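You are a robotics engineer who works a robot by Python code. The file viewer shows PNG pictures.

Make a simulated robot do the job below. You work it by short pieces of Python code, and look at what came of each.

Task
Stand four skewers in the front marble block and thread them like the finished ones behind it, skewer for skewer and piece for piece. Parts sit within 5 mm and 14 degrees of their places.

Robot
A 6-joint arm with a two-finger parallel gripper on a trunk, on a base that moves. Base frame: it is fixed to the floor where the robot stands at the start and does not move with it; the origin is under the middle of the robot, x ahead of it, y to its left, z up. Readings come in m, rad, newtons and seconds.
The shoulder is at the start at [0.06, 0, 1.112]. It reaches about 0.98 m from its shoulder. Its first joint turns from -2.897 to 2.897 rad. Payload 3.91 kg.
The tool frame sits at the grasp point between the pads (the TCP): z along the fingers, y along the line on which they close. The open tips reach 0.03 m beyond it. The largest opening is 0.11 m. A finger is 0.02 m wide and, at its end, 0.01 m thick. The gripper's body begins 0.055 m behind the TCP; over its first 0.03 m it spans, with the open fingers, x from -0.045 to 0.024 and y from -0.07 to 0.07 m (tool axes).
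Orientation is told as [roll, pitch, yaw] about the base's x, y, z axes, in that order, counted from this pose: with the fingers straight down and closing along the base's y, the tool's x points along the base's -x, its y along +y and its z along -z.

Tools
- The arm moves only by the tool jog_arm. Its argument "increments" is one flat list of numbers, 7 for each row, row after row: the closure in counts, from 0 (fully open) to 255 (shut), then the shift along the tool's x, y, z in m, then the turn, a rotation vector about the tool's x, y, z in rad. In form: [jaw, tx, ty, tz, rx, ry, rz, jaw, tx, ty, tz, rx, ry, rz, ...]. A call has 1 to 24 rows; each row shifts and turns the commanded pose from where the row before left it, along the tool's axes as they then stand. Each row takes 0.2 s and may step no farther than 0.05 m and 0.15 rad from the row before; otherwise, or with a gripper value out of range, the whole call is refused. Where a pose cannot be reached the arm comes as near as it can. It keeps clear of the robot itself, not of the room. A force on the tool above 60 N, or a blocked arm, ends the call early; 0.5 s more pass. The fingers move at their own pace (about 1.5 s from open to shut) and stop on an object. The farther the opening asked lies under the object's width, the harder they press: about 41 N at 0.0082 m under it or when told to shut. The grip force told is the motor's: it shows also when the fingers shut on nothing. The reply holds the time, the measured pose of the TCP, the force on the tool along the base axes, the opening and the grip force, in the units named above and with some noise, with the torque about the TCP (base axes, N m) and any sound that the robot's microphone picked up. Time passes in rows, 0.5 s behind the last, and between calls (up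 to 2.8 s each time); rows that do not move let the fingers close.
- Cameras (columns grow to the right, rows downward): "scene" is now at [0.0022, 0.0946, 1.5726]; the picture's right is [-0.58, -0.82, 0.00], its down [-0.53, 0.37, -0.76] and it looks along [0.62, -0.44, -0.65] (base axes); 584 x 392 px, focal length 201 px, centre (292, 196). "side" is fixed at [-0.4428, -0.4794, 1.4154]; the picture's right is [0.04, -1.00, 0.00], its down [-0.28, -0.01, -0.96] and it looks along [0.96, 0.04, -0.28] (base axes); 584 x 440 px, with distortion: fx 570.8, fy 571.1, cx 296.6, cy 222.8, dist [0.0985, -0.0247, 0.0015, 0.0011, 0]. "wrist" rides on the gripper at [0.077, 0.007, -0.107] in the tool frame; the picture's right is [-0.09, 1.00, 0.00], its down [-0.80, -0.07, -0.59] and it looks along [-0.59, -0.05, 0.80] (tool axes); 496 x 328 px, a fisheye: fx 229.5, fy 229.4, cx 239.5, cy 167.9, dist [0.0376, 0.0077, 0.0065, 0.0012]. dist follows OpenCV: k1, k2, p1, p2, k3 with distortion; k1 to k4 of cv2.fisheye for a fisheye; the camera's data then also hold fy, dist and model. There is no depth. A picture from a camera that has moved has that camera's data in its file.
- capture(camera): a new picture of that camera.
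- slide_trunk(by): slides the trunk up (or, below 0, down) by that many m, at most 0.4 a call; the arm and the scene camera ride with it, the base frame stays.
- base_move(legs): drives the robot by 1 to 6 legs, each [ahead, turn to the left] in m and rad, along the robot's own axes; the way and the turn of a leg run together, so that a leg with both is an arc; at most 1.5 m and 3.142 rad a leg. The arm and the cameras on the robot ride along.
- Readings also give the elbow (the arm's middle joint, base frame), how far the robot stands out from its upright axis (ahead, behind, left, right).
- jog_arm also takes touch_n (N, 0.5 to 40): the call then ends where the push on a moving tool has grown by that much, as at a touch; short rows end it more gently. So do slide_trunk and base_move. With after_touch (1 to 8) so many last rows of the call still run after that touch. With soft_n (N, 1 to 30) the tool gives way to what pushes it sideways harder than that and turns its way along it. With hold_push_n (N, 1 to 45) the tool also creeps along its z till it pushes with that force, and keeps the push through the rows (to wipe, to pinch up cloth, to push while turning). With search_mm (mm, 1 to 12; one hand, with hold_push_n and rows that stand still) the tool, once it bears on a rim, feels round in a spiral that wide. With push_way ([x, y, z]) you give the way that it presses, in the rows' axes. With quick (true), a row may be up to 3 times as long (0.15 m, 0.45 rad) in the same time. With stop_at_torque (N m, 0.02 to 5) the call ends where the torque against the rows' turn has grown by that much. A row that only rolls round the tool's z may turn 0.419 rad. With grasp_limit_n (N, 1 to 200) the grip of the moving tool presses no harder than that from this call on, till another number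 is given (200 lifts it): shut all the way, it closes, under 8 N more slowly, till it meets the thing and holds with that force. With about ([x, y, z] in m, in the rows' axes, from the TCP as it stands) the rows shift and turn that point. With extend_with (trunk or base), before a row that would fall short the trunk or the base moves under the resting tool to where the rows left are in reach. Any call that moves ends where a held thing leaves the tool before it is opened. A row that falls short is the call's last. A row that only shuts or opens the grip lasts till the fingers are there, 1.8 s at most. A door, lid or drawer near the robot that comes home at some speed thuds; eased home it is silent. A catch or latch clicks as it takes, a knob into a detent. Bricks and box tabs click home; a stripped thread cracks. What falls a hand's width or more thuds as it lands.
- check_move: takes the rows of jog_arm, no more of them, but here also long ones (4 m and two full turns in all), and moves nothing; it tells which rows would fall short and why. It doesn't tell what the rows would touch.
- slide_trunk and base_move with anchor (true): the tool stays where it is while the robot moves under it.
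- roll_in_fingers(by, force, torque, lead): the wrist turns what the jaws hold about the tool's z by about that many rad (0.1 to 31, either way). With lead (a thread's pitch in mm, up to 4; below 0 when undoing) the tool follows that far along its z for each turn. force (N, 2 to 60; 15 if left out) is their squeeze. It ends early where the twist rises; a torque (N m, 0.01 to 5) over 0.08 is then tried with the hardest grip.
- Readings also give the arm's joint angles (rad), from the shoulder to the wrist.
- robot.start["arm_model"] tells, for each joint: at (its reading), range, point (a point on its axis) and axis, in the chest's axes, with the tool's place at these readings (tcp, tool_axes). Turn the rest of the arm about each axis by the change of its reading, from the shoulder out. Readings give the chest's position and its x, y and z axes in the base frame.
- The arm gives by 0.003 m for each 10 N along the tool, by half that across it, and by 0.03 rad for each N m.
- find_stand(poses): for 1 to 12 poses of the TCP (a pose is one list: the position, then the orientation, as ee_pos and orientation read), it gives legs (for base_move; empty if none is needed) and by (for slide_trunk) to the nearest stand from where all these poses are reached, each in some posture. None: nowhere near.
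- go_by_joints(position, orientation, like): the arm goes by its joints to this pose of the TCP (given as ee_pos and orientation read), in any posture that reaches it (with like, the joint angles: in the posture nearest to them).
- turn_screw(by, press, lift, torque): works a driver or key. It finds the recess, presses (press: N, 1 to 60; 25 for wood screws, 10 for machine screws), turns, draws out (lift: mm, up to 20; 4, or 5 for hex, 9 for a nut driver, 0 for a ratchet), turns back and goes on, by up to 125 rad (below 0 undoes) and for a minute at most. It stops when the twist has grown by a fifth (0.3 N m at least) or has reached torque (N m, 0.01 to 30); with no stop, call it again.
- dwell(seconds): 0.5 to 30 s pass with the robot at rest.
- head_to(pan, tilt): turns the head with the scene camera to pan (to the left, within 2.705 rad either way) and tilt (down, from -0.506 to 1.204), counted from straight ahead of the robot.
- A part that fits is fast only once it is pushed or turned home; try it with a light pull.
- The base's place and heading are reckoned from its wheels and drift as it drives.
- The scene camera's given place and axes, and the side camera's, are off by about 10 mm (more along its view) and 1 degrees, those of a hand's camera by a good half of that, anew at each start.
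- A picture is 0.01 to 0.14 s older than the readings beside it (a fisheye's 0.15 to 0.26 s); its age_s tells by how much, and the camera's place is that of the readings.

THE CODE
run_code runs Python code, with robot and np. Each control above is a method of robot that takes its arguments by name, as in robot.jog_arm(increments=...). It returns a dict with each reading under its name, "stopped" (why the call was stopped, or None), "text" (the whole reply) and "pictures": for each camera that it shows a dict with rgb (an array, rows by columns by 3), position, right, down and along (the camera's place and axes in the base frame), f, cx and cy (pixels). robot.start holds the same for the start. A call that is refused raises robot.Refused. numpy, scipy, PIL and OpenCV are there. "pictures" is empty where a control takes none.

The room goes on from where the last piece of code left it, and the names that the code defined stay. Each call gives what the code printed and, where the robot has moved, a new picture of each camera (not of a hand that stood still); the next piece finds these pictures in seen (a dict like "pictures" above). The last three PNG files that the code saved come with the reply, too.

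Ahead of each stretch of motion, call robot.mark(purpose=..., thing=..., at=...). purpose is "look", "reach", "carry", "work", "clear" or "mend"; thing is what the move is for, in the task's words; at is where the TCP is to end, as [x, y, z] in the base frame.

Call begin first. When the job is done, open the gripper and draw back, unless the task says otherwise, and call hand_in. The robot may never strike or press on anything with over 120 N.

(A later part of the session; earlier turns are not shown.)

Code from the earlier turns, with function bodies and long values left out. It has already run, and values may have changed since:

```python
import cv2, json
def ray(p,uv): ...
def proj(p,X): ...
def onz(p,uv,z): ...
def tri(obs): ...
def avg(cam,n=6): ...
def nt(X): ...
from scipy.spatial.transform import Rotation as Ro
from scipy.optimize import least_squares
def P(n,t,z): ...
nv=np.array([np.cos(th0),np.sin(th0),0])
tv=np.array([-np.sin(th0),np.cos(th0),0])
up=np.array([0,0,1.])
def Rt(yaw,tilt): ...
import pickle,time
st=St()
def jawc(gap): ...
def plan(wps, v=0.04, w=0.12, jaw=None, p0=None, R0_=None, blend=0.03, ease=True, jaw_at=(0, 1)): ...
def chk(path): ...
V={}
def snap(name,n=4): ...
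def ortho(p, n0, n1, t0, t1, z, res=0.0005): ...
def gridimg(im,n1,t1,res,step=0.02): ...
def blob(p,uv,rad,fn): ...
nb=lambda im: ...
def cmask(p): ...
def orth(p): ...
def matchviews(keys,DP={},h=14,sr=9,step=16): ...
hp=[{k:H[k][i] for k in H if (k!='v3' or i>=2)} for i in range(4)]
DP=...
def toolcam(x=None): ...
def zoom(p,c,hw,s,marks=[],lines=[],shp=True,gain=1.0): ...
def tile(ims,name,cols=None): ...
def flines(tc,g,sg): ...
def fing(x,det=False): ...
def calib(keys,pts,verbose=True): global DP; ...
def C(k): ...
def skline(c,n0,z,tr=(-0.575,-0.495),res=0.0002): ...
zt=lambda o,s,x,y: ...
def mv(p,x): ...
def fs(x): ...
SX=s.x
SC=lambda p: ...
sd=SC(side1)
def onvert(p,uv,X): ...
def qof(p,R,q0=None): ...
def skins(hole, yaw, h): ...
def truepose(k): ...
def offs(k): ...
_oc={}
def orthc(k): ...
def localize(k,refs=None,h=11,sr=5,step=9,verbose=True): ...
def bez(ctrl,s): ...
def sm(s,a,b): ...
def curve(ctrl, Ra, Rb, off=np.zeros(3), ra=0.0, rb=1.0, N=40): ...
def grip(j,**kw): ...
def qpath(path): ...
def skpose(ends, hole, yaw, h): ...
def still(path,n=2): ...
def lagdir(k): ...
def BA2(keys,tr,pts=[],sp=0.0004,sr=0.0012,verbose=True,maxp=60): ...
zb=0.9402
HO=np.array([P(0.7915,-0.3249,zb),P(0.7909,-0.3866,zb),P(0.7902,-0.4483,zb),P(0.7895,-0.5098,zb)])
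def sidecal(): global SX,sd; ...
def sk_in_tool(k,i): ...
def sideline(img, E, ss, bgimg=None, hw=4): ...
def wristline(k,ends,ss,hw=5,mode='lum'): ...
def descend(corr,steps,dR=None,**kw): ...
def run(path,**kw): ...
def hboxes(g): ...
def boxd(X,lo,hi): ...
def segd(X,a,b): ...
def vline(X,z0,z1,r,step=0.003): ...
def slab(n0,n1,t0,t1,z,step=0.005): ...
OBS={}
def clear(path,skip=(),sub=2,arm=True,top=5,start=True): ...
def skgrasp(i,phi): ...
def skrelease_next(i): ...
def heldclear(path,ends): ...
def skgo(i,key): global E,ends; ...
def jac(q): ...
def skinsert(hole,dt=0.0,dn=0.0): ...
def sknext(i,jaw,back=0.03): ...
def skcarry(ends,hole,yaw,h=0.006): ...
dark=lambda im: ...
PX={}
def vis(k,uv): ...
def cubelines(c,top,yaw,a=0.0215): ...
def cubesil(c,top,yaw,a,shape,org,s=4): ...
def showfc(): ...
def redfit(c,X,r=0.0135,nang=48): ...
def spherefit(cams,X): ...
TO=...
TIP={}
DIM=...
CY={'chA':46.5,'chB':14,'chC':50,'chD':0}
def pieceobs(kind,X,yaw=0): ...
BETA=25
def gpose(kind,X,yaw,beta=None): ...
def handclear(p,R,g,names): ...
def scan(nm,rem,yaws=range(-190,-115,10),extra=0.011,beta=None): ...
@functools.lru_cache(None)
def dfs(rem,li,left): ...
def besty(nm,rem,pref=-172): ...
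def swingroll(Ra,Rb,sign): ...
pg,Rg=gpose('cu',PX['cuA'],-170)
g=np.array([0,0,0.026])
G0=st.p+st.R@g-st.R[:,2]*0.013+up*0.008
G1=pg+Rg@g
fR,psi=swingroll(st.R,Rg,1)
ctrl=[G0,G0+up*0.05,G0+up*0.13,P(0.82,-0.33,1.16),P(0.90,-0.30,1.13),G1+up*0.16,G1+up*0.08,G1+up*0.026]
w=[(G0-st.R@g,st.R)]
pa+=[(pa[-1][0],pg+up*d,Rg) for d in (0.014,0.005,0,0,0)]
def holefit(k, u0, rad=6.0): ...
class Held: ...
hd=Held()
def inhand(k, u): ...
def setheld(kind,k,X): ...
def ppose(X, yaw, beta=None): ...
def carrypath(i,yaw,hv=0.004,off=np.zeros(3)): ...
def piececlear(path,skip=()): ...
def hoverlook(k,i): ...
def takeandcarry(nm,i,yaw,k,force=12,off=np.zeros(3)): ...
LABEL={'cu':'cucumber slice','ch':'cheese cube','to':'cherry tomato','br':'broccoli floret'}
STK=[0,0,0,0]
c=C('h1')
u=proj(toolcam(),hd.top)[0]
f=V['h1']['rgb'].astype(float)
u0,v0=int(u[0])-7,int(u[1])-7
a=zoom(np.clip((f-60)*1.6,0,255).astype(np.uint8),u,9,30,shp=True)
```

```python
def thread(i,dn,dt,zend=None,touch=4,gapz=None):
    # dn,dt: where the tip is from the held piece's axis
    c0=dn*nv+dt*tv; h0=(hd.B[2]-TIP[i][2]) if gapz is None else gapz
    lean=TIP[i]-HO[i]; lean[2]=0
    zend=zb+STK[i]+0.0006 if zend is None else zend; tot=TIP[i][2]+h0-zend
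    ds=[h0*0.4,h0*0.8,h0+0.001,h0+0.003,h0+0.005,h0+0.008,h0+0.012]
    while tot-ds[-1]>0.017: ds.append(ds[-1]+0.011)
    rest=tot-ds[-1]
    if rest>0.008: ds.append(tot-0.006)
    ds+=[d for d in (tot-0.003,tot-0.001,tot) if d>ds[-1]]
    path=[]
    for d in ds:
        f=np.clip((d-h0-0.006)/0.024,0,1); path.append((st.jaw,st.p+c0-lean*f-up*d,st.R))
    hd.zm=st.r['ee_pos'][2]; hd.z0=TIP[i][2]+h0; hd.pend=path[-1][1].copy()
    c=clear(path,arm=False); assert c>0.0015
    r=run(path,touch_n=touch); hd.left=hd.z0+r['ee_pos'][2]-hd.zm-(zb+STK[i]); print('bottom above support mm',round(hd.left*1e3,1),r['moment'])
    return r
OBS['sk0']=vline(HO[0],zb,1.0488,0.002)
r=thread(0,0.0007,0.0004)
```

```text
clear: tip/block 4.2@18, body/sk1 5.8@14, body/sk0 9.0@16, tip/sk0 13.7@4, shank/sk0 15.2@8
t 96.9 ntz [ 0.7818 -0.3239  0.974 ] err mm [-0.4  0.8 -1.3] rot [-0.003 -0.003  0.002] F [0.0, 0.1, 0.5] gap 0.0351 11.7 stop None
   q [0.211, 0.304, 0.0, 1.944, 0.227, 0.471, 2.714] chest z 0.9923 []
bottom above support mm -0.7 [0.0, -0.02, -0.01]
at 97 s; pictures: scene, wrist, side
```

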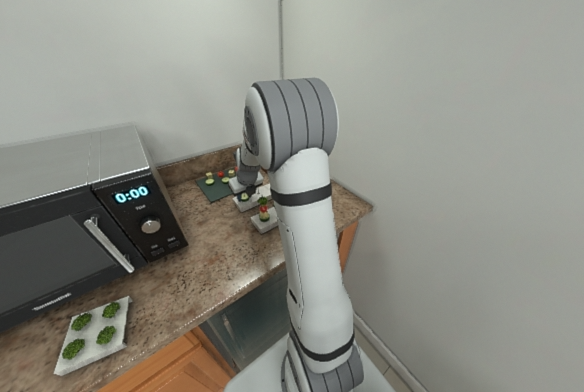

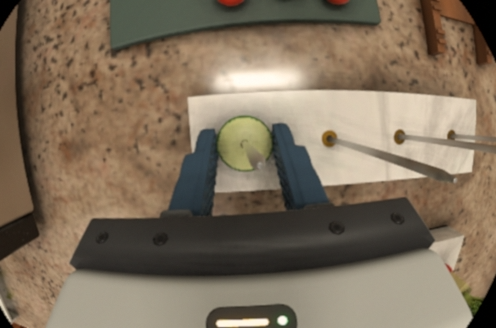

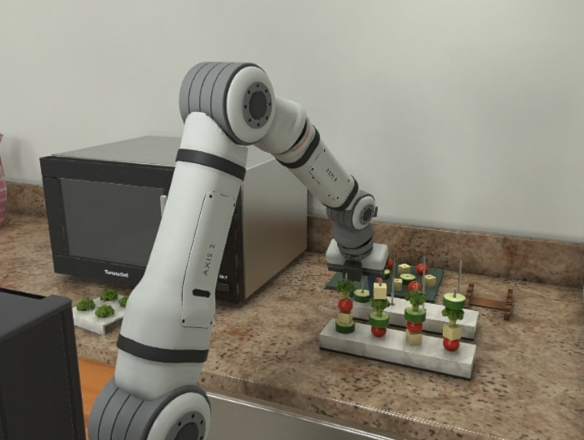

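```python
snap('d1',6)
robot.mark(purpose='clear',thing='cucumber slice',at=list(st.p+0.12*up))
grip(jawc(0.046)); snap('o1',10); localize('o1')
STK[0]+=DIM['cu']['h']; OBS['s0cu']=pieceobs('cu',HO[0]+up*DIM['cu']['h']/2)
keys=['v0','v1','v2','v3','v4','g1c','i1','i2','i3','h1','o1']
hp2=[dict(h) for h in hp]
for k,ii in (('h1',(1,2)),):
    for i in ii: print(k,i,blob(V[k],proj(C(k),HO[i])[0],6.5,nb)-proj(C(k),HO[i])[0])
t0=time.time(); tr=matchviews(keys,DP,h=12,sr=5,step=12); x=BA2(keys,tr,hp2); print(time.time()-t0); _oc.clear()
```

```text
t 97.4 ntz [ 0.782  -0.3239  0.9737] err mm [-0.2  0.8 -1.6] rot [-0.003 -0.003  0.002] F [0.5, 0.0, -0.4] gap 0.0462 0.0 stop None
   q [0.211, 0.304, 0.0, 1.944, 0.227, 0.471, 2.714] chest z 0.9923 []
o1 n 99 res px 0.14 dp [ 1.  -1.8  0.2] [ 2.  -2.7  0.9] sd [0.09 0.12 0.1 ] | true-cmd [ 0.2 -0.8 -0.7] [-0.3 -6.1  3.7]
h1 1 [-0.7235  0.3107]
h1 2 [0.0781 0.0041]
match med px 0.06643590352367501
[ 0.7913 -0.3244  0.94  ] [-0.05  0.01  0.09 -0.07  0.02  0.03]
[ 0.7907 -0.3861  0.9397] [-0.02  0.04 -0.01  0.05 -0.04 -0.04]
[ 0.7899 -0.4479  0.9396] [-0.05  0.01 -0.    0.05 -0.01 -0.03  0.07  0.  ]
[ 0.7891 -0.5094  0.9398] [-0.02 -0.01 -0.04 -0.04  0.08 -0.    0.15 -0.06]

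finger [-0.0005  0.0003 -0.0012] [-0.38 -0.44 -0.43 -0.05 -0.25  0.01 -0.31 -0.12 -0.56  0.33 -0.75 -0.03 -0.24  0.12 -0.58]
HE [-0.0036 -0.0058  0.0059 -0.0063  0.0117  0.0013  0.9092] sd [0.0002 0.0001 0.0002 0.0005 0.0004 0.0006 0.0002]
lag [ 1.5421 -0.9189  0.6451  0.6091]
v0 [0.6 0.8 0.8] [ 0.9 -0.1  1.1]
v1 [-1.   0.5 -1.3] [1.6 3.7 2.2]
v2 [ 0.6  0.5 -0.1] [-0.6  1.2 -1.1]
v3 [-0.2  0.1 -0.4] [1.2 2.1 0.2]
v4 [-0.4 -0.1  1.3] [0.4 0.2 0.4]
g1c [ 0.9 -0.1 -0.2] [ 1.5  1.2 -1.1]
i1 [-0.3  0.7 -0.7] [ 1.8 -0.6  0.5]
i2 [-1.1 -0.7  0.8] [-0.7 -0.8  1.2]
i3 [-0.3  0.5  0.3] [ 0.3 -2.2  1. ]
h1 [ 0.6 -1.4 -0.5] [ 2.2 -0.6 -1.5]
o1 [ 0.6 -0.8 -0.1] [ 0.1 -0.9  1.2]
18.328351974487305
at 97 s; pictures: scene, wrist, side
```

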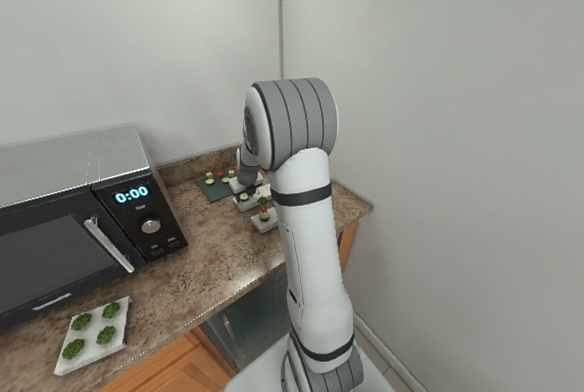

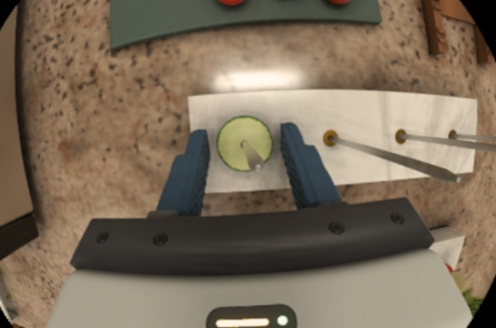

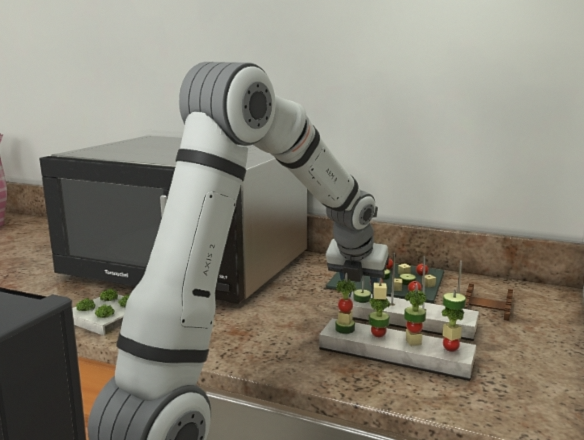

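```python
zb=0.9398; zbd=0.9202
HO=np.array([P(0.7913,-0.3244,zb),P(0.7907,-0.3861,zb),P(0.7899,-0.4479,zb),P(0.7891,-0.5094,zb)])
for nm in PX: PX[nm]=PX[nm]+P(-0.0003,0.0004,-0.0003)
for k in ('r3o','r4o'): localize(k)
sidecal()
TO[1].append(('h1',zt((316,131),14,992-784,190))); TO[2].append(('h1',zt((380,122),14,205,598-392))); TO[3].append(('h1',zt((437,120),14,594-392,599-392)))
for i,o in TO.items():
    X,e=tri([(sd if k=='s' else C(k),u) for k,u in o]); TIP[i]=X; print(i,nt(X-HO[i])[0]*1e3,e)
tile([zoom(V['o1'],(252,158),22,12,gain=1.1),zoom(V['o1'],(450,175),22,12,marks=proj(C('o1'),TIP[1]),gain=1.1)],'a.png')
```

```text
r3o n 165 res px 0.11 dp [-0.   0.4 -0.8] [ 0.8 -3.3 -0.3] sd [0.13 0.09 0.14] | true-cmd [0.4 1.5 1.7] [-2.3 -9.2 -2.8]
r4o n 87 res px 0.10 dp [-1.8  0.7 -0.4] [ 1.1  0.5 -0.3] sd [0.23 0.36 0.57] | true-cmd [-0.8  1.2  1.3] [-8.1 -8.5  4.1]
[[ 0.6514 -0.393   1.037 ]
 [ 0.6493 -0.516   1.0376]
 [ 0.9653 -0.4303  0.9408]]
594 [-0.0066  0.0018  0.0045 -0.0003  0.008   0.0056] 0.06487845208172871 [ 0.18 -0.28  0.51 -0.04 -0.01 -0.62 -0.61 -1.72]
0 [  3.9161   1.546  108.8084] [array([0.3, 1. ]), array([ 0.1, -0.3])]
1 [ -2.6581  -0.1349 109.0134] [array([ 0.1, -0.2]), array([-0.7,  0.2]), array([0. , 0.1]), array([0.1, 0.4])]
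2 [  2.2247   4.7392 108.2768] [array([0.1, 0.4]), array([-0.1,  0.2]), array([-0.1, -0.2]), array([ 0.4, -0. ])]
3 [  3.8621  -0.3113 108.6798] [array([-0.1, -0.7]), array([0.5, 0.2]), array([-0. ,  0.2]), array([-0.1, -0.4])]
at 97 s; pictures: a.png
```

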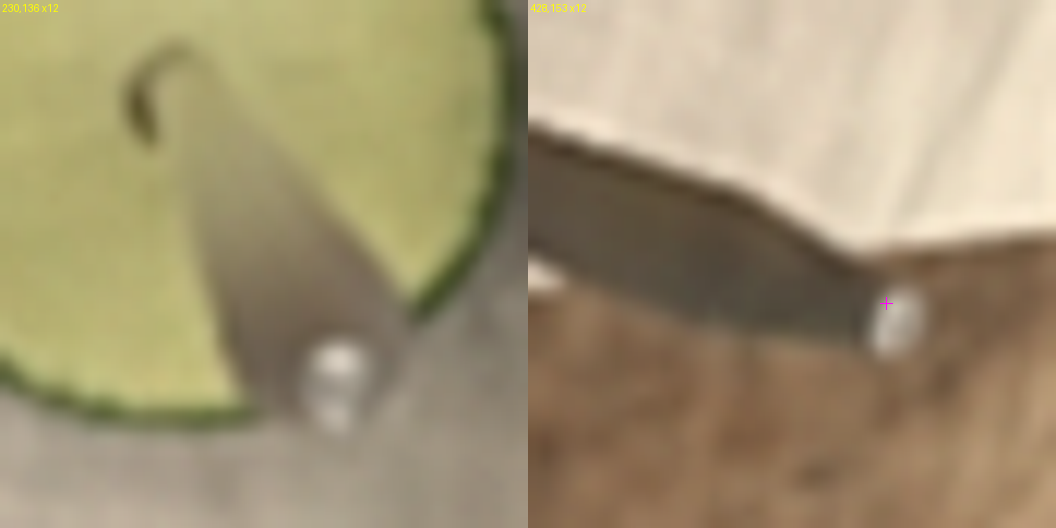

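```python
ZT=zb+0.1087
def settip(i,k,u):
    X=onz(C(k),u,ZT)[0]; print('tip',i,'lean',np.round(nt(X-HO[i])[0]*1e3,2),'change',np.round(nt(X-TIP[i])[0]*1e3,2)); TIP[i]=X
    OBS['sk%d'%i]=np.array([np.r_[HO[i]+(X-HO[i])*s,0.002] for s in np.linspace(0,1,37)])
settip(0,'o1',(257.6,167.7))
for i in range(1,4): TIP[i][2]=ZT; OBS['sk%d'%i]=np.array([np.r_[HO[i]+(TIP[i]-HO[i])*s,0.002] for s in np.linspace(0,1,37)])
for nm in PX:
    if nm in OBS: OBS[nm]=pieceobs(nm[:2],PX[nm],CY.get(nm,0))
def pickpath(pg,Rg,gap,hi=0.03):
    g=np.array([0,0,0.027]); G0=st.p+st.R@g; G1=pg+Rg@g; bk=-st.R[:,0]*np.array([1,1,0]); bk/=np.linalg.norm(bk)
    Ga=G0+bk*0.003; Ga[2]=max(G0[2]+0.005,ZT-0.012); A=Ga*[1,1,0]; B=G1*[1,1,0]
    c=[Ga,Ga+up*0.045,A*0.8+B*0.2+up*(ZT+0.05),A*0.15+B*0.85+up*(ZT+0.03),B+up*(G1[2]+0.085),G1+up*hi]
    pa=plan([(Ga-st.R@g,st.R)]+curve(c,st.R,Rg,g,0.18,0.85),v=0.032,w=0.13,jaw=jawc(gap),jaw_at=(0.45,0.8))
    return pa+[(pa[-1][0],pg+up*d,Rg) for d in (0.017,0.007,0.002,0,0,0)]
def gopick(nm,yaw,k,extra=0.011,dy=0.0,pose=None):
    kind=nm[:2]; pg,Rg=gpose(kind,PX[nm],yaw) if pose is None else pose; pg=pg+Rg[:,1]*(dy-0.0002)
    pa=pickpath(pg,Rg,DIM[kind]['w']+extra); c=clear(pa,top=7); qpath(pa); assert c>0.002
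    robot.mark(purpose='reach',thing=LABEL[kind],at=list(pg))
    run(pa); snap(k,8); setheld(kind,k,PX[nm])
    u=proj(toolcam(),hd.top)[0]; zoom(V[k],(245,140),(70,55),7,marks=[u],gain=1.2).save('a.png')
gopick('toB',-125,'p2')
```

```text
tip 0 lean [  3.74  -3.77 108.7 ] change [-0.17 -5.32 -0.11]
clear: tip/toB 5.3@16, tip/s0cu 5.3@0, body/sk1 6.0@0, body/sk2 7.2@14, tip/chB 8.3@16, shank/toB 11.6@17, tip/block 11.9@0
rows 20 min [0.2086 0.1944 1.0613 0.152  0.5142 1.5801 0.    ] max [0.3853 0.8132 1.9239 0.4711 1.2756 2.8077 0.    ] maxstep [0.0329 0.0867 0.0986 0.0696 0.0804 0.1841]
t 102.0 ntz [ 0.9061 -0.4154  0.9536] err mm [-0.2  0.2 -0.6] rot [-0.    -0.002  0.004] F [0.5, 0.6, 0.1] gap 0.038 0.0 stop None
   q [0.387, 0.819, 0.0, 1.122, 0.471, 1.157, 1.574] chest z 0.9923 []
hole in hand [ 4.01  0.61 11.31] expected [ 4.28  0.81 11.43] r px 4.5
at 102 s; pictures: scene, wrist, side, a.png
```

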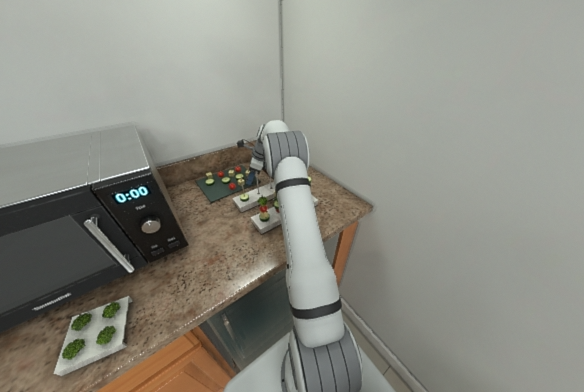

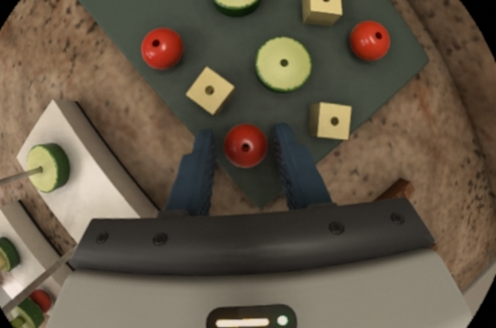

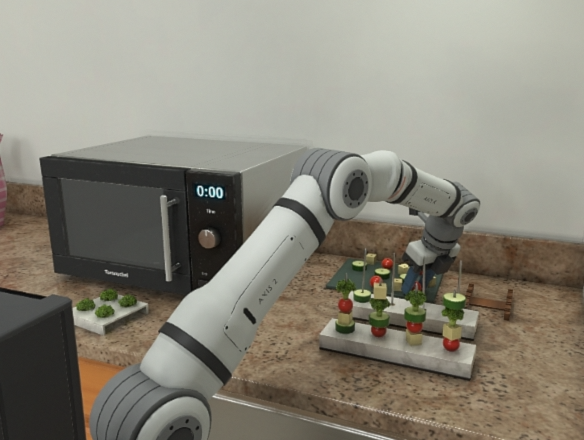

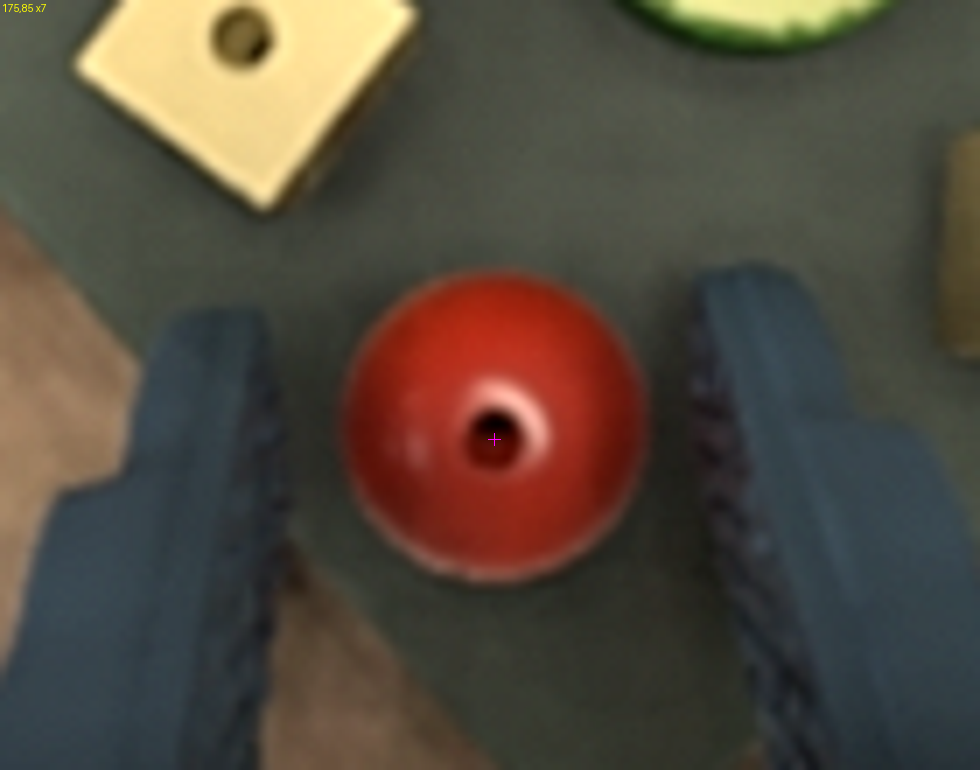

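```python
def tomcenter(k):
    tc=toolcam(); tc['rgb']=V[k]['rgb']; X=hd.top-hd.ax*hd.h/2
    pts=redfit(tc,X,0.0133,72); d=ray(tc,pts); o=tc['position']
    s=least_squares(lambda x:(np.linalg.norm(np.cross(d,x-o),axis=1)-TR[0])*1e3,X,loss='cauchy',f_scale=0.15,x_scale=0.001)
    dd=(s.x-o)/np.linalg.norm(s.x-o); Xc=o+dd*((X-o)@hd.ax)/(dd@hd.ax)
    return Xc,np.linalg.norm(s.x-o)-np.linalg.norm(Xc-o),len(pts)
TR=[0.0133]
Xc,dd,n=tomcenter('p2'); a=(hd.top-Xc)/np.linalg.norm(hd.top-Xc); print(Xc*1e3,dd,n,'axis err',np.round(a-hd.ax,3))
def hoverlook(k,i):
    snap(k,10); localize(k); c=C(k); p,R=truepose(k)
    if hd.kind!='br':
        u,rr=holefit(k,proj(toolcam(),hd.top)[0]); t2=inhand(k,u); print('hole moved in hand',np.round((t2-hd.top)*1e3,2),'r',round(rr,2)); hd.top=t2
    u=proj(toolcam(),hd.top)[0]
    if hd.kind=='to':
        Xc,dd,n=tomcenter(k); a=(hd.top-Xc)/np.linalg.norm(hd.top-Xc); print('centre',np.round(Xc*1e3,2),round(dd*1e3,1),'axis change',np.round(a-hd.ax,3))
    hd.B=p+R@(hd.top-hd.ax*hd.h); print('bottom - tip (mm)',np.round(nt(hd.B-TIP[i])[0]*1e3,2),'axis',nt(R@hd.ax)[0])
    sI=mv(avg('side',10),SX); hd.side=sI
    cir=lambda X,r:proj(c,[X+r*(np.cos(a)*nv+np.sin(a)*tv) for a in np.linspace(0,2*np.pi,25)])
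    rod=TIP[i]+(HO[i]-TIP[i])*0.09
    ims=[zoom(V[k],u,(7,7),28,gain=1.3),zoom(V[k],u,(7,7),28,marks=proj(c,TIP[i]),lines=[cir(hd.B,0.0025),cir(rod,0.002)],gain=1.3),zoom(sI,proj(sd,TIP[i]+up*0.008)[0],(14,14),14,marks=proj(sd,[TIP[i]-up*0.012+(HO[i]-TIP[i])*[.11,.11,0],hd.B+up*hd.h]),gain=1.3)]
    for j in range(4):
        if j!=i: ims.append(zoom(V[k],proj(c,TIP[j])[0],(14,14),14,marks=proj(c,TIP[j]),gain=1.1))
    tile(ims,'a.png',3)
def takeandcarry(nm,i,yaw,k,force=12,off=np.zeros(3)):
    OBS.pop(nm,None); st.gap=DIM[hd.kind]['w']; j0=st.jaw; st.jaw=255; hd.top[1]=0.0002
    pa=carrypath(i,yaw,off=off); st.jaw=j0; c=clear(pa); pc=piececlear(pa); print(pc); qpath(pa)
    assert c>0.002 and min(pc[:-5])>3
    grip(255,grasp_limit_n=force)
    robot.mark(purpose='carry',thing=LABEL[hd.kind],at=list(ppose(HO[i]+up*STK[i],yaw)[0]))
    run(pa); hoverlook(k,i)
takeandcarry('toB',3,-165,'h2',force=10)
```

```text
[-1.2268  0.6789 22.2719] -0.0007362902817864836 72 axis err [ 0.008 -0.006  0.004]
clear: body/sk2 6.9@1, tip/chB 8.2@0, tip/sk3 13.1@12, tip/cuD 21.5@0, tip/counter 21.5@0
[14, 30, 58, 85, 70, 55, 48, 39, 28, 16, 9, 4, 2, 2, 2]
rows 15 min [0.3858 0.4117 1.0763 0.3712 1.0178 1.5946 0.    ] max [0.5758 0.8009 1.4478 0.4652 1.2565 2.1514 0.    ] maxstep [0.0378 0.0609 0.0737 0.0171 0.056  0.0913]
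t 103.2 ntz [ 0.9058 -0.4152  0.9541] err mm [-0.4  0.3 -0.1] rot [ 0.    -0.001  0.002] F [0.2, 0.0, -0.9] gap 0.0272 11.1 stop None
   q [0.387, 0.817, 0.0, 1.122, 0.471, 1.159, 1.576] chest z 0.9923 []
t 106.3 ntz [ 0.7849 -0.5106  1.083 ] err mm [ 0.1  1.1 -2.3] rot [-0.004 -0.002  0.   ] F [0.2, -0.1, 0.3] gap 0.0272 11.2 stop None
   q [0.578, 0.417, 0.0, 1.452, 0.393, 1.012, 2.1] chest z 0.9923 []
h2 n 475 res px 0.06 dp [-0.  -0.8 -0.2] [ 2.8  0.6 -2. ] sd [0.13 0.09 0.06] | true-cmd [ 0.5  0.6 -1.4] [-0.4 -5.1  3.3]
hole moved in hand [ 1.27 -0.24  0.59] r 5.58
centre [-0.41  0.04 22.65] 0.5 axis change [ 0.045 -0.007  0.022]
bottom - tip (mm) [1.92 1.16 2.64] axis [-0.0051  0.0004  1.    ]
at 106 s; pictures: scene, wrist, side, a.png
```

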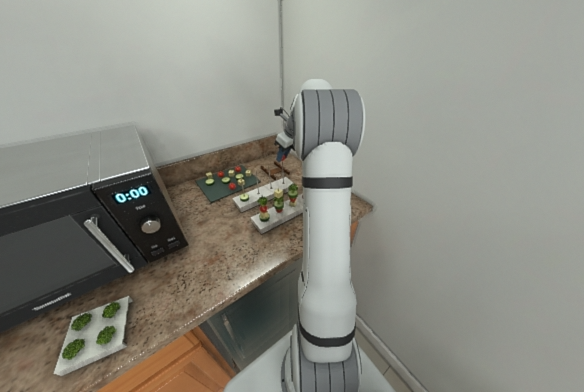

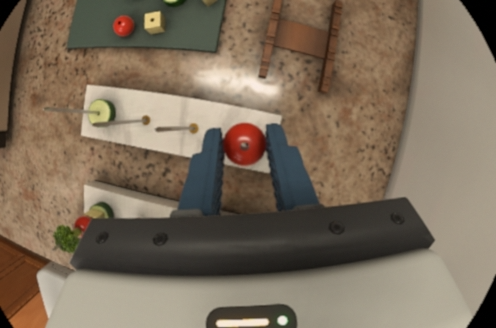

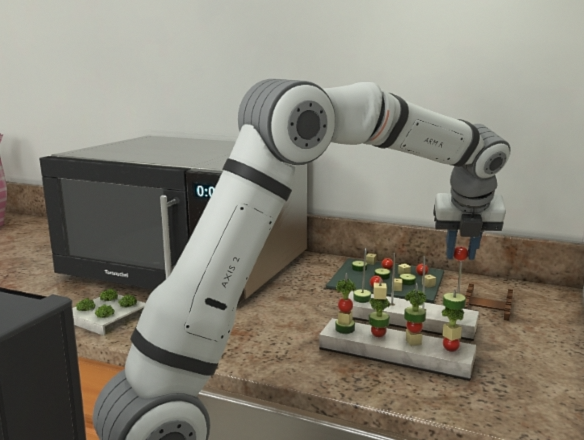

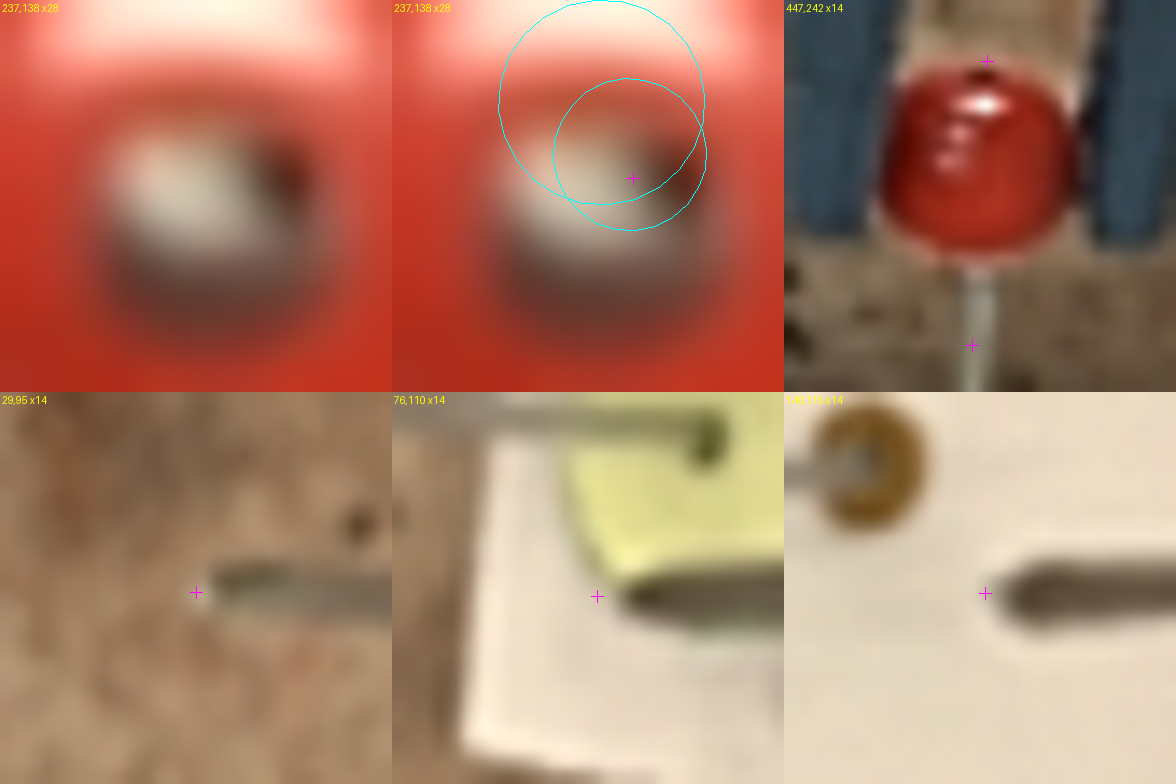

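```python
def pixoff(k,i,ub,ut):
    c=C(k); B=onz(c,ub,hd.B[2])[0]; T=onz(c,ut,ZT)[0]; d=nt(T-B)[0]; print('tip-bottom',np.round(d*1e3,2),'tip vs stored',np.round(nt(T-TIP[i])[0]*1e3,2)); return d[0],d[1]
dn,dt=pixoff('h2',3,(243.9,143.4),(245.5,143.9))
hd.top=inhand('h2',(244.1,145.6))
OBS['sk3']=vline(HO[3],zb,ZT,0.002)
r=thread(3,dn,dt)
snap('d2',8); zoom(V['d2'],(245,150),30,12,gain=1.1).save('a.png')
```

```text
tip-bottom [-0.38 -1.19 -2.64] tip vs stored [ 0.03 -0.25  0.  ]
clear: tip/block 3.4@18, body/sk3 8.6@17, tip/sk3 9.1@4, shank/sk3 10.4@8, carrier/sk3 15.0@18
t 112.3 ntz [ 0.7793 -0.5128  0.974 ] err mm [-1.2 -0.2 -0.6] rot [-0.002 -0.002  0.001] F [-0.5, -0.5, -0.7] gap 0.0272 11.1 stop None
   q [0.585, 0.501, 0.0, 1.632, 0.485, 0.775, 1.95] chest z 0.9923 []
bottom above support mm 2.3 [0.02, 0.03, 0.0]
at 112 s; pictures: scene, wrist, side, a.png
```

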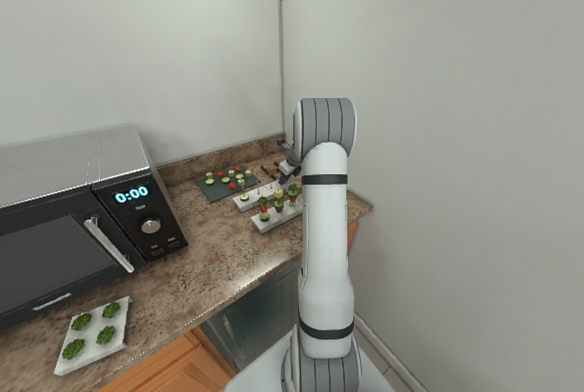

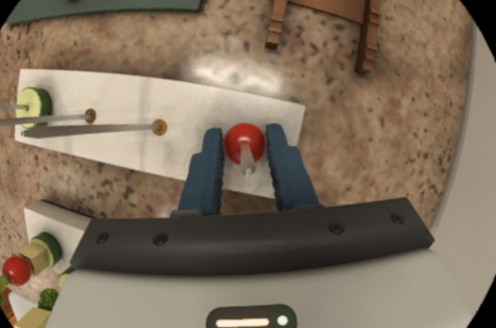

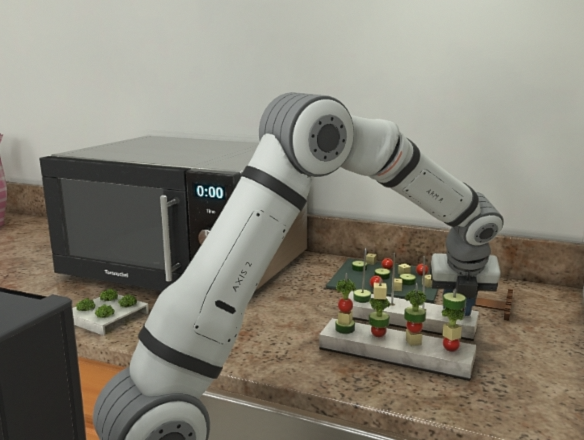

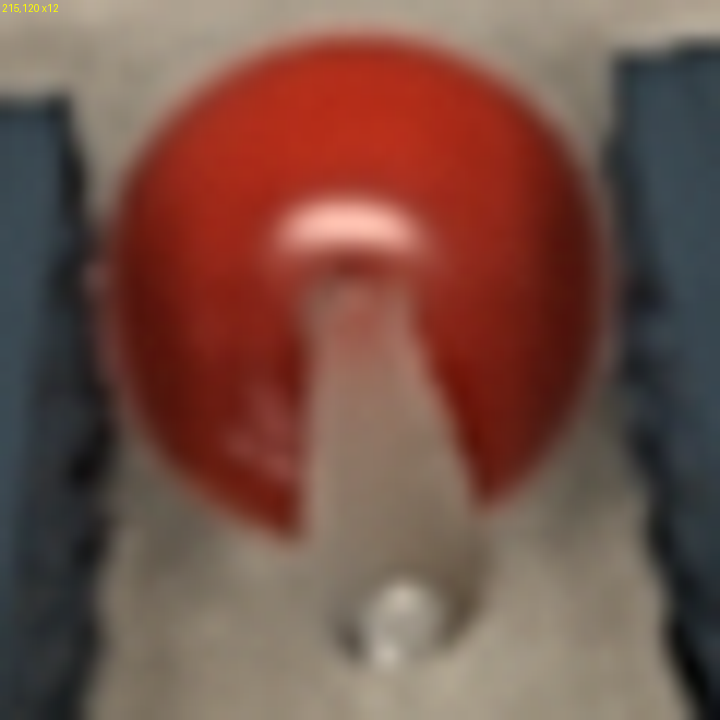

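```python
def release(i,k,extra=0.010,yaw=0):
    D=DIM[hd.kind]; robot.mark(purpose='clear',thing=LABEL[hd.kind],at=list(st.p+0.1*up))
    run(still([(jawc(D['w']+extra),st.p.copy(),st.R.copy())],1)); snap(k,8); localize(k)
    OBS['s%d%s'%(i,hd.kind)]=pieceobs(hd.kind,HO[i]+up*(STK[i]+D['h']/2),yaw); STK[i]+=D['h']
    OBS['sk%d'%i]=vline(HO[i],zb,ZT,0.002)
    u=proj(C(k),HO[i]+up*0.1087)[0]; zoom(V[k],(u+[244,144])/2,42,9,marks=[u],gain=1.1).save('b.png')
release(3,'o2')
gopick('chB',-166,'p3')
```

```text
t 113.0 ntz [ 0.7796 -0.5128  0.9737] err mm [-1.  -0.2 -0.9] rot [-0.002 -0.002  0.001] F [0.1, -0.1, 0.4] gap 0.037 0.1 stop None
   q [0.585, 0.501, 0.0, 1.632, 0.485, 0.775, 1.95] chest z 0.9923 []
o2 n 199 res px 0.08 dp [ 1.6 -1.4 -0.1] [ 1.6 -0.6 -1.8] sd [0.06 0.07 0.05] | true-cmd [ 0.2  0.6 -1. ] [-0.7 -4.9  3.2]
clear: tip/s3to 4.2@0, tip/chB 5.3@14, tip/toA 5.8@15, shank/chB 6.6@16, body/sk3 8.9@0, shank/toA 9.0@16, tip/cuD 10.3@15
rows 19 min [0.2647 0.4095 1.3435 0.2987 0.7058 1.9819 0.    ] max [0.5851 0.6479 1.6126 0.4647 1.0326 2.4311 0.    ] maxstep [0.0527 0.0341 0.055  0.0268 0.0655 0.067 ]
t 116.9 ntz [ 0.9075 -0.3699  0.9523] err mm [-1.8  1.2 -1.5] rot [-0.004 -0.001  0.004] F [0.5, 0.5, 0.4] gap 0.032 0.0 stop None
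   q [0.267, 0.648, 0.0, 1.438, 0.34, 0.705, 2.374] chest z 0.9923 []
hole in hand [ 2.11  0.41 14.92] expected [ 2.14  1.   14.94] r px 4.96
at 117 s; pictures: scene, wrist, side, b.png, a.png
```

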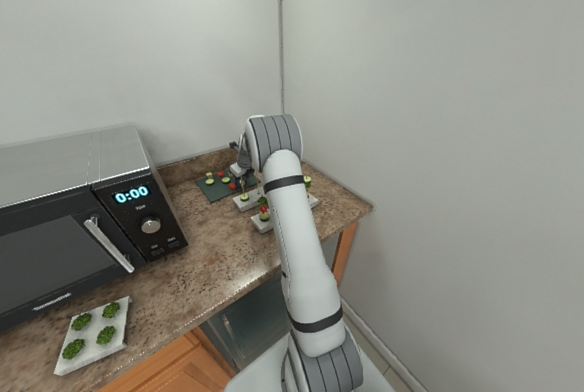

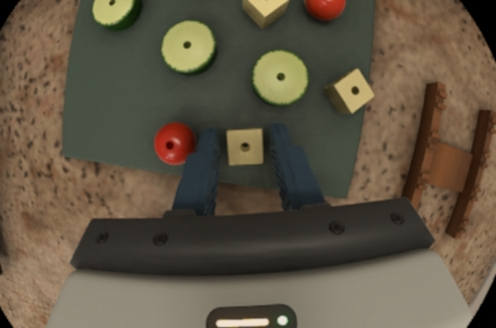

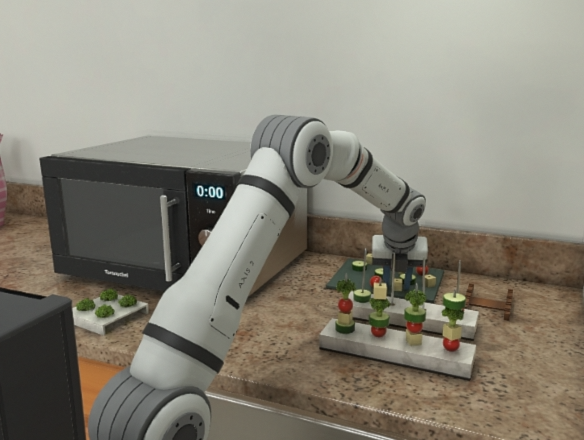

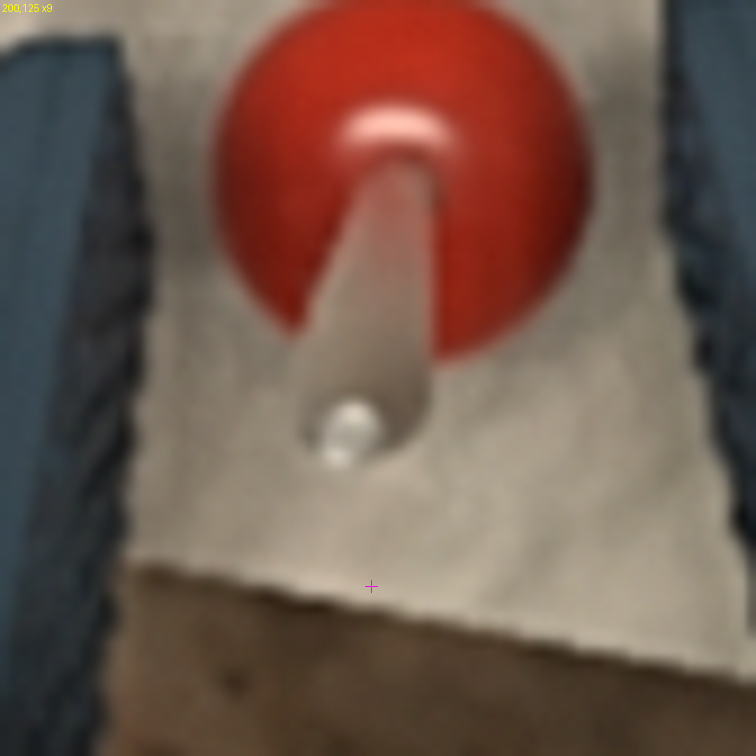

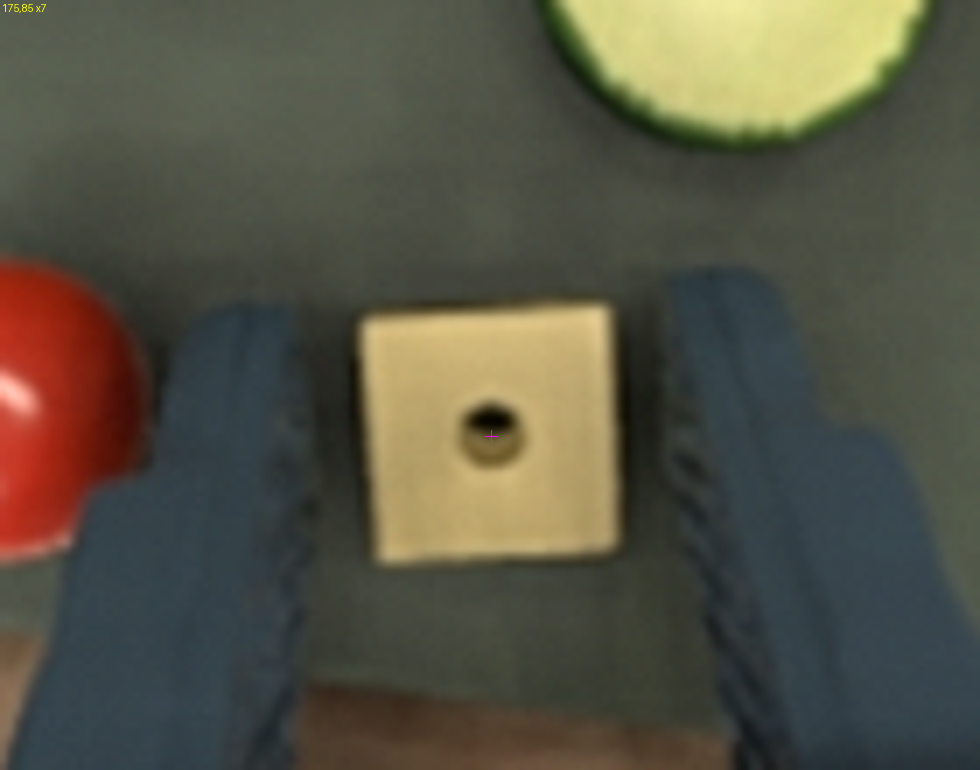

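```python
settip(3,'o2',(238.4,172.6))
for h in (0.02,0.024,0.028,0.032):
    p,R=ppose(HO[2]+up*h,-148); print(h,round(handclear(p,R,0.032,['sk3'])*1e3,1))
takeandcarry('chB',2,-148,'h3',force=10,off=-0.0005*tv)
```

```text
tip 3 lean [  3.63   1.21 108.7 ] change [-0.23  1.52  0.  ]
0.02 -6.2
0.024 -2.5
0.028 1.1
0.032 4.7
clear: tip/sk2 11.0@12, tip/cuD 11.2@0, tip/toA 11.4@0, body/sk0 14.3@1, shank/toA 17.6@0
[15, 31, 55, 82, 78, 63, 51, 37, 28, 16, 9, 4, 2, 2, 2]
rows 15 min [0.2652 0.376  1.346  0.3112 0.7339 1.8742 0.    ] max [0.5037 0.6327 1.5006 0.4361 1.1433 2.4146 0.    ] maxstep [0.0466 0.0339 0.0506 0.0225 0.0632 0.1034]
t 118.3 ntz [ 0.9081 -0.3702  0.9528] err mm [-1.1  0.9 -1. ] rot [-0.004 -0.001  0.004] F [0.0, 0.0, 0.4] gap 0.02 10.2 stop None
   q [0.267, 0.648, 0.0, 1.433, 0.339, 0.709, 2.375] chest z 0.9923 []
t 121.4 ntz [ 0.7847 -0.4499  1.0851] err mm [-0.3 -2.1 -0.5] rot [ 0.003 -0.001 -0.   ] F [0.7, 0.6, -0.7] gap 0.0199 9.5 stop None
   q [0.508, 0.386, 0.0, 1.497, 0.442, 1.087, 1.869] chest z 0.9923 []
h3 n 759 res px 0.07 dp [ 1.  -1.6 -0. ] [ 2.8 -1.3 -0.1] sd [0.08 0.07 0.04] | true-cmd [ 0.6 -0.6 -0.9] [ 6.8 -1.6  0.7]
hole moved in hand [-0.11 -0.12 -0.05] r 5.36
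bottom - tip (mm) [ 0.49 -0.86  3.17] axis [-0.0016 -0.0068  1.    ]
at 121 s; pictures: scene, wrist, side, a.png
```

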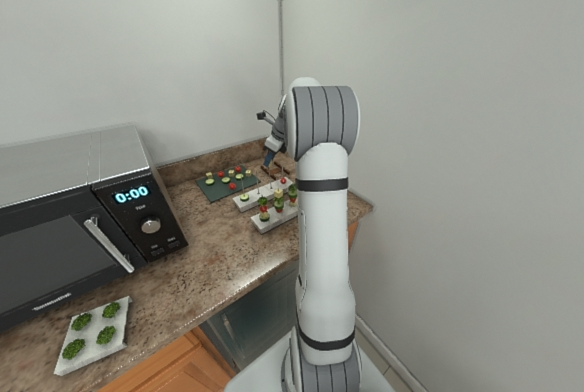

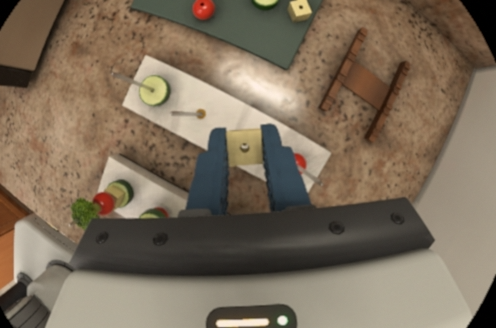

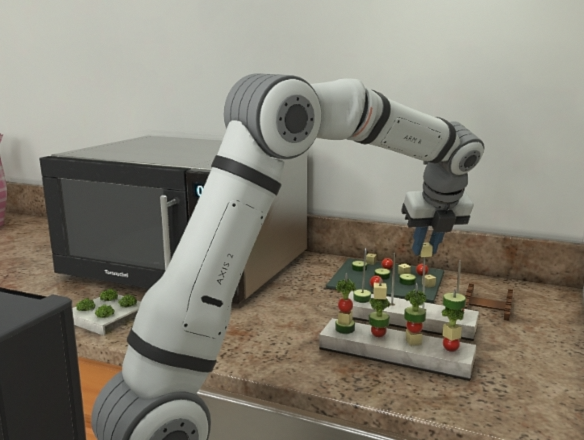

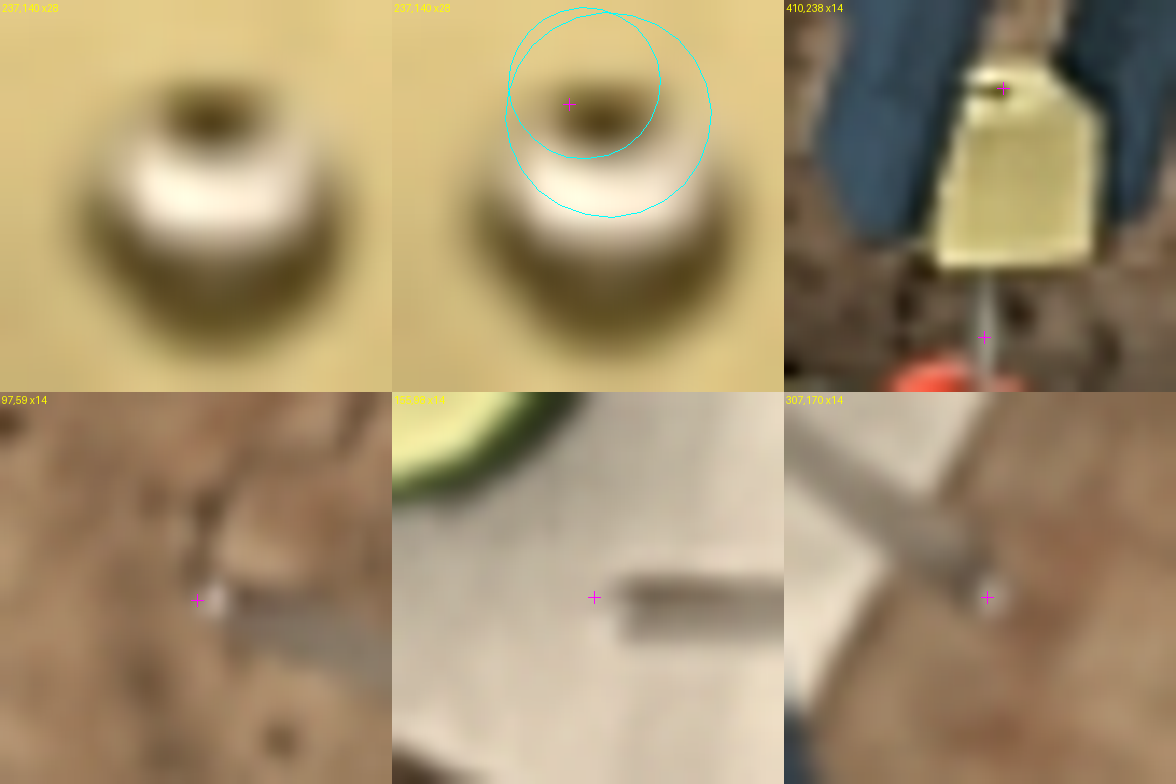

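```python
z14=lambda o,x,y:zt(o,14,x,y); z28=lambda o,x,y:zt(o,28,x,y)
dn,dt=pixoff('h3',2,z28((237,140),215,116),z28((237,140),204,104))
settip(0,'h3',z14((97,59),217,600-392)); settip(1,'h3',z14((156,98),613-392,603-392))
OBS['sk2']=vline(HO[2],zb,ZT,0.002)
r=thread(2,dn,dt,zend=zb+0.032)
```

```text
tip-bottom [-0.14  0.25 -3.17] tip vs stored [ 0.31 -0.58  0.  ]
tip 0 lean [  4.21  -4.94 108.7 ] change [ 0.47 -1.17  0.  ]
tip 1 lean [ -2.18  -1.88 108.7 ] change [ 0.48 -1.75  0.  ]
clear: body/sk3 5.6@15, tip/sk2 5.9@4, shank/sk2 8.3@8, carrier/sk2 13.1@15, body/sk2 17.9@15
t 126.3 ntz [ 0.7827 -0.4526  1.0061] err mm [ 0.1 -0.3  0.3] rot [ 0.003 -0.001 -0.   ] F [0.2, 0.3, -0.3] gap 0.0199 9.7 stop None
   q [0.518, 0.449, 0.0, 1.627, 0.497, 0.922, 1.756] chest z 0.9923 []
bottom above support mm 32.9 [0.0, -0.03, 0.01]
at 126 s; pictures: scene, wrist, side
```

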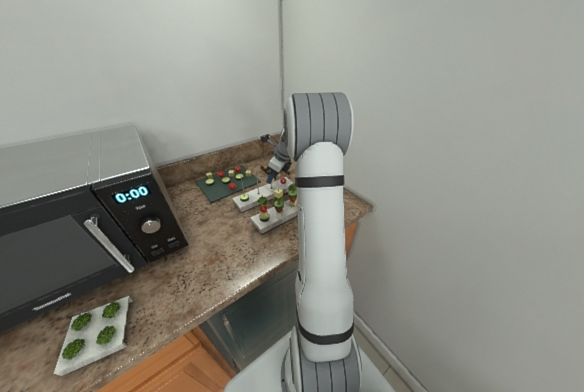

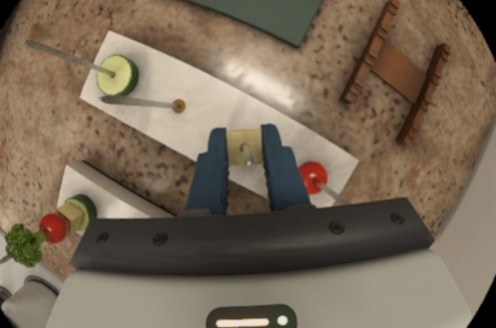

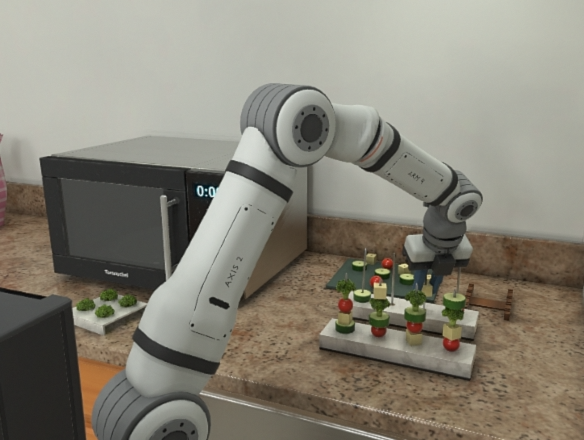

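```python
release(2,'o3',yaw=33)
c=C('o3'); top=HO[2]+up*0.0205
tile([zoom(V['o3'],proj(c,top)[0],24,12,lines=cubelines(c,top,33)[:1],gain=1.1),zoom(V['o3'],proj(c,TIP[1])[0],24,12,marks=proj(c,TIP[1]),gain=1.1),zoom(V['o3'],proj(c,TIP[0])[0],24,12,marks=proj(c,TIP[0]),gain=1.1)],'a.png')
```

```text
t 127.1 ntz [ 0.7828 -0.4524  1.0057] err mm [ 0.1 -0.1 -0.1] rot [-0.001 -0.01  -0.   ] F [-0.2, 0.7, -0.4] gap 0.0313 0.0 stop None
   q [0.518, 0.445, 0.0, 1.634, 0.501, 0.909, 1.749] chest z 0.9923 []
o3 n 428 res px 0.08 dp [ 0.9 -0.9  1.2] [ 2.1 -0.2 -1.1] sd [0.05 0.07 0.03] | true-cmd [ 0.9 -0.8 -1.2] [ 0.4 -9.3  0.8]
at 127 s; pictures: scene, wrist, side, b.png, a.png
```

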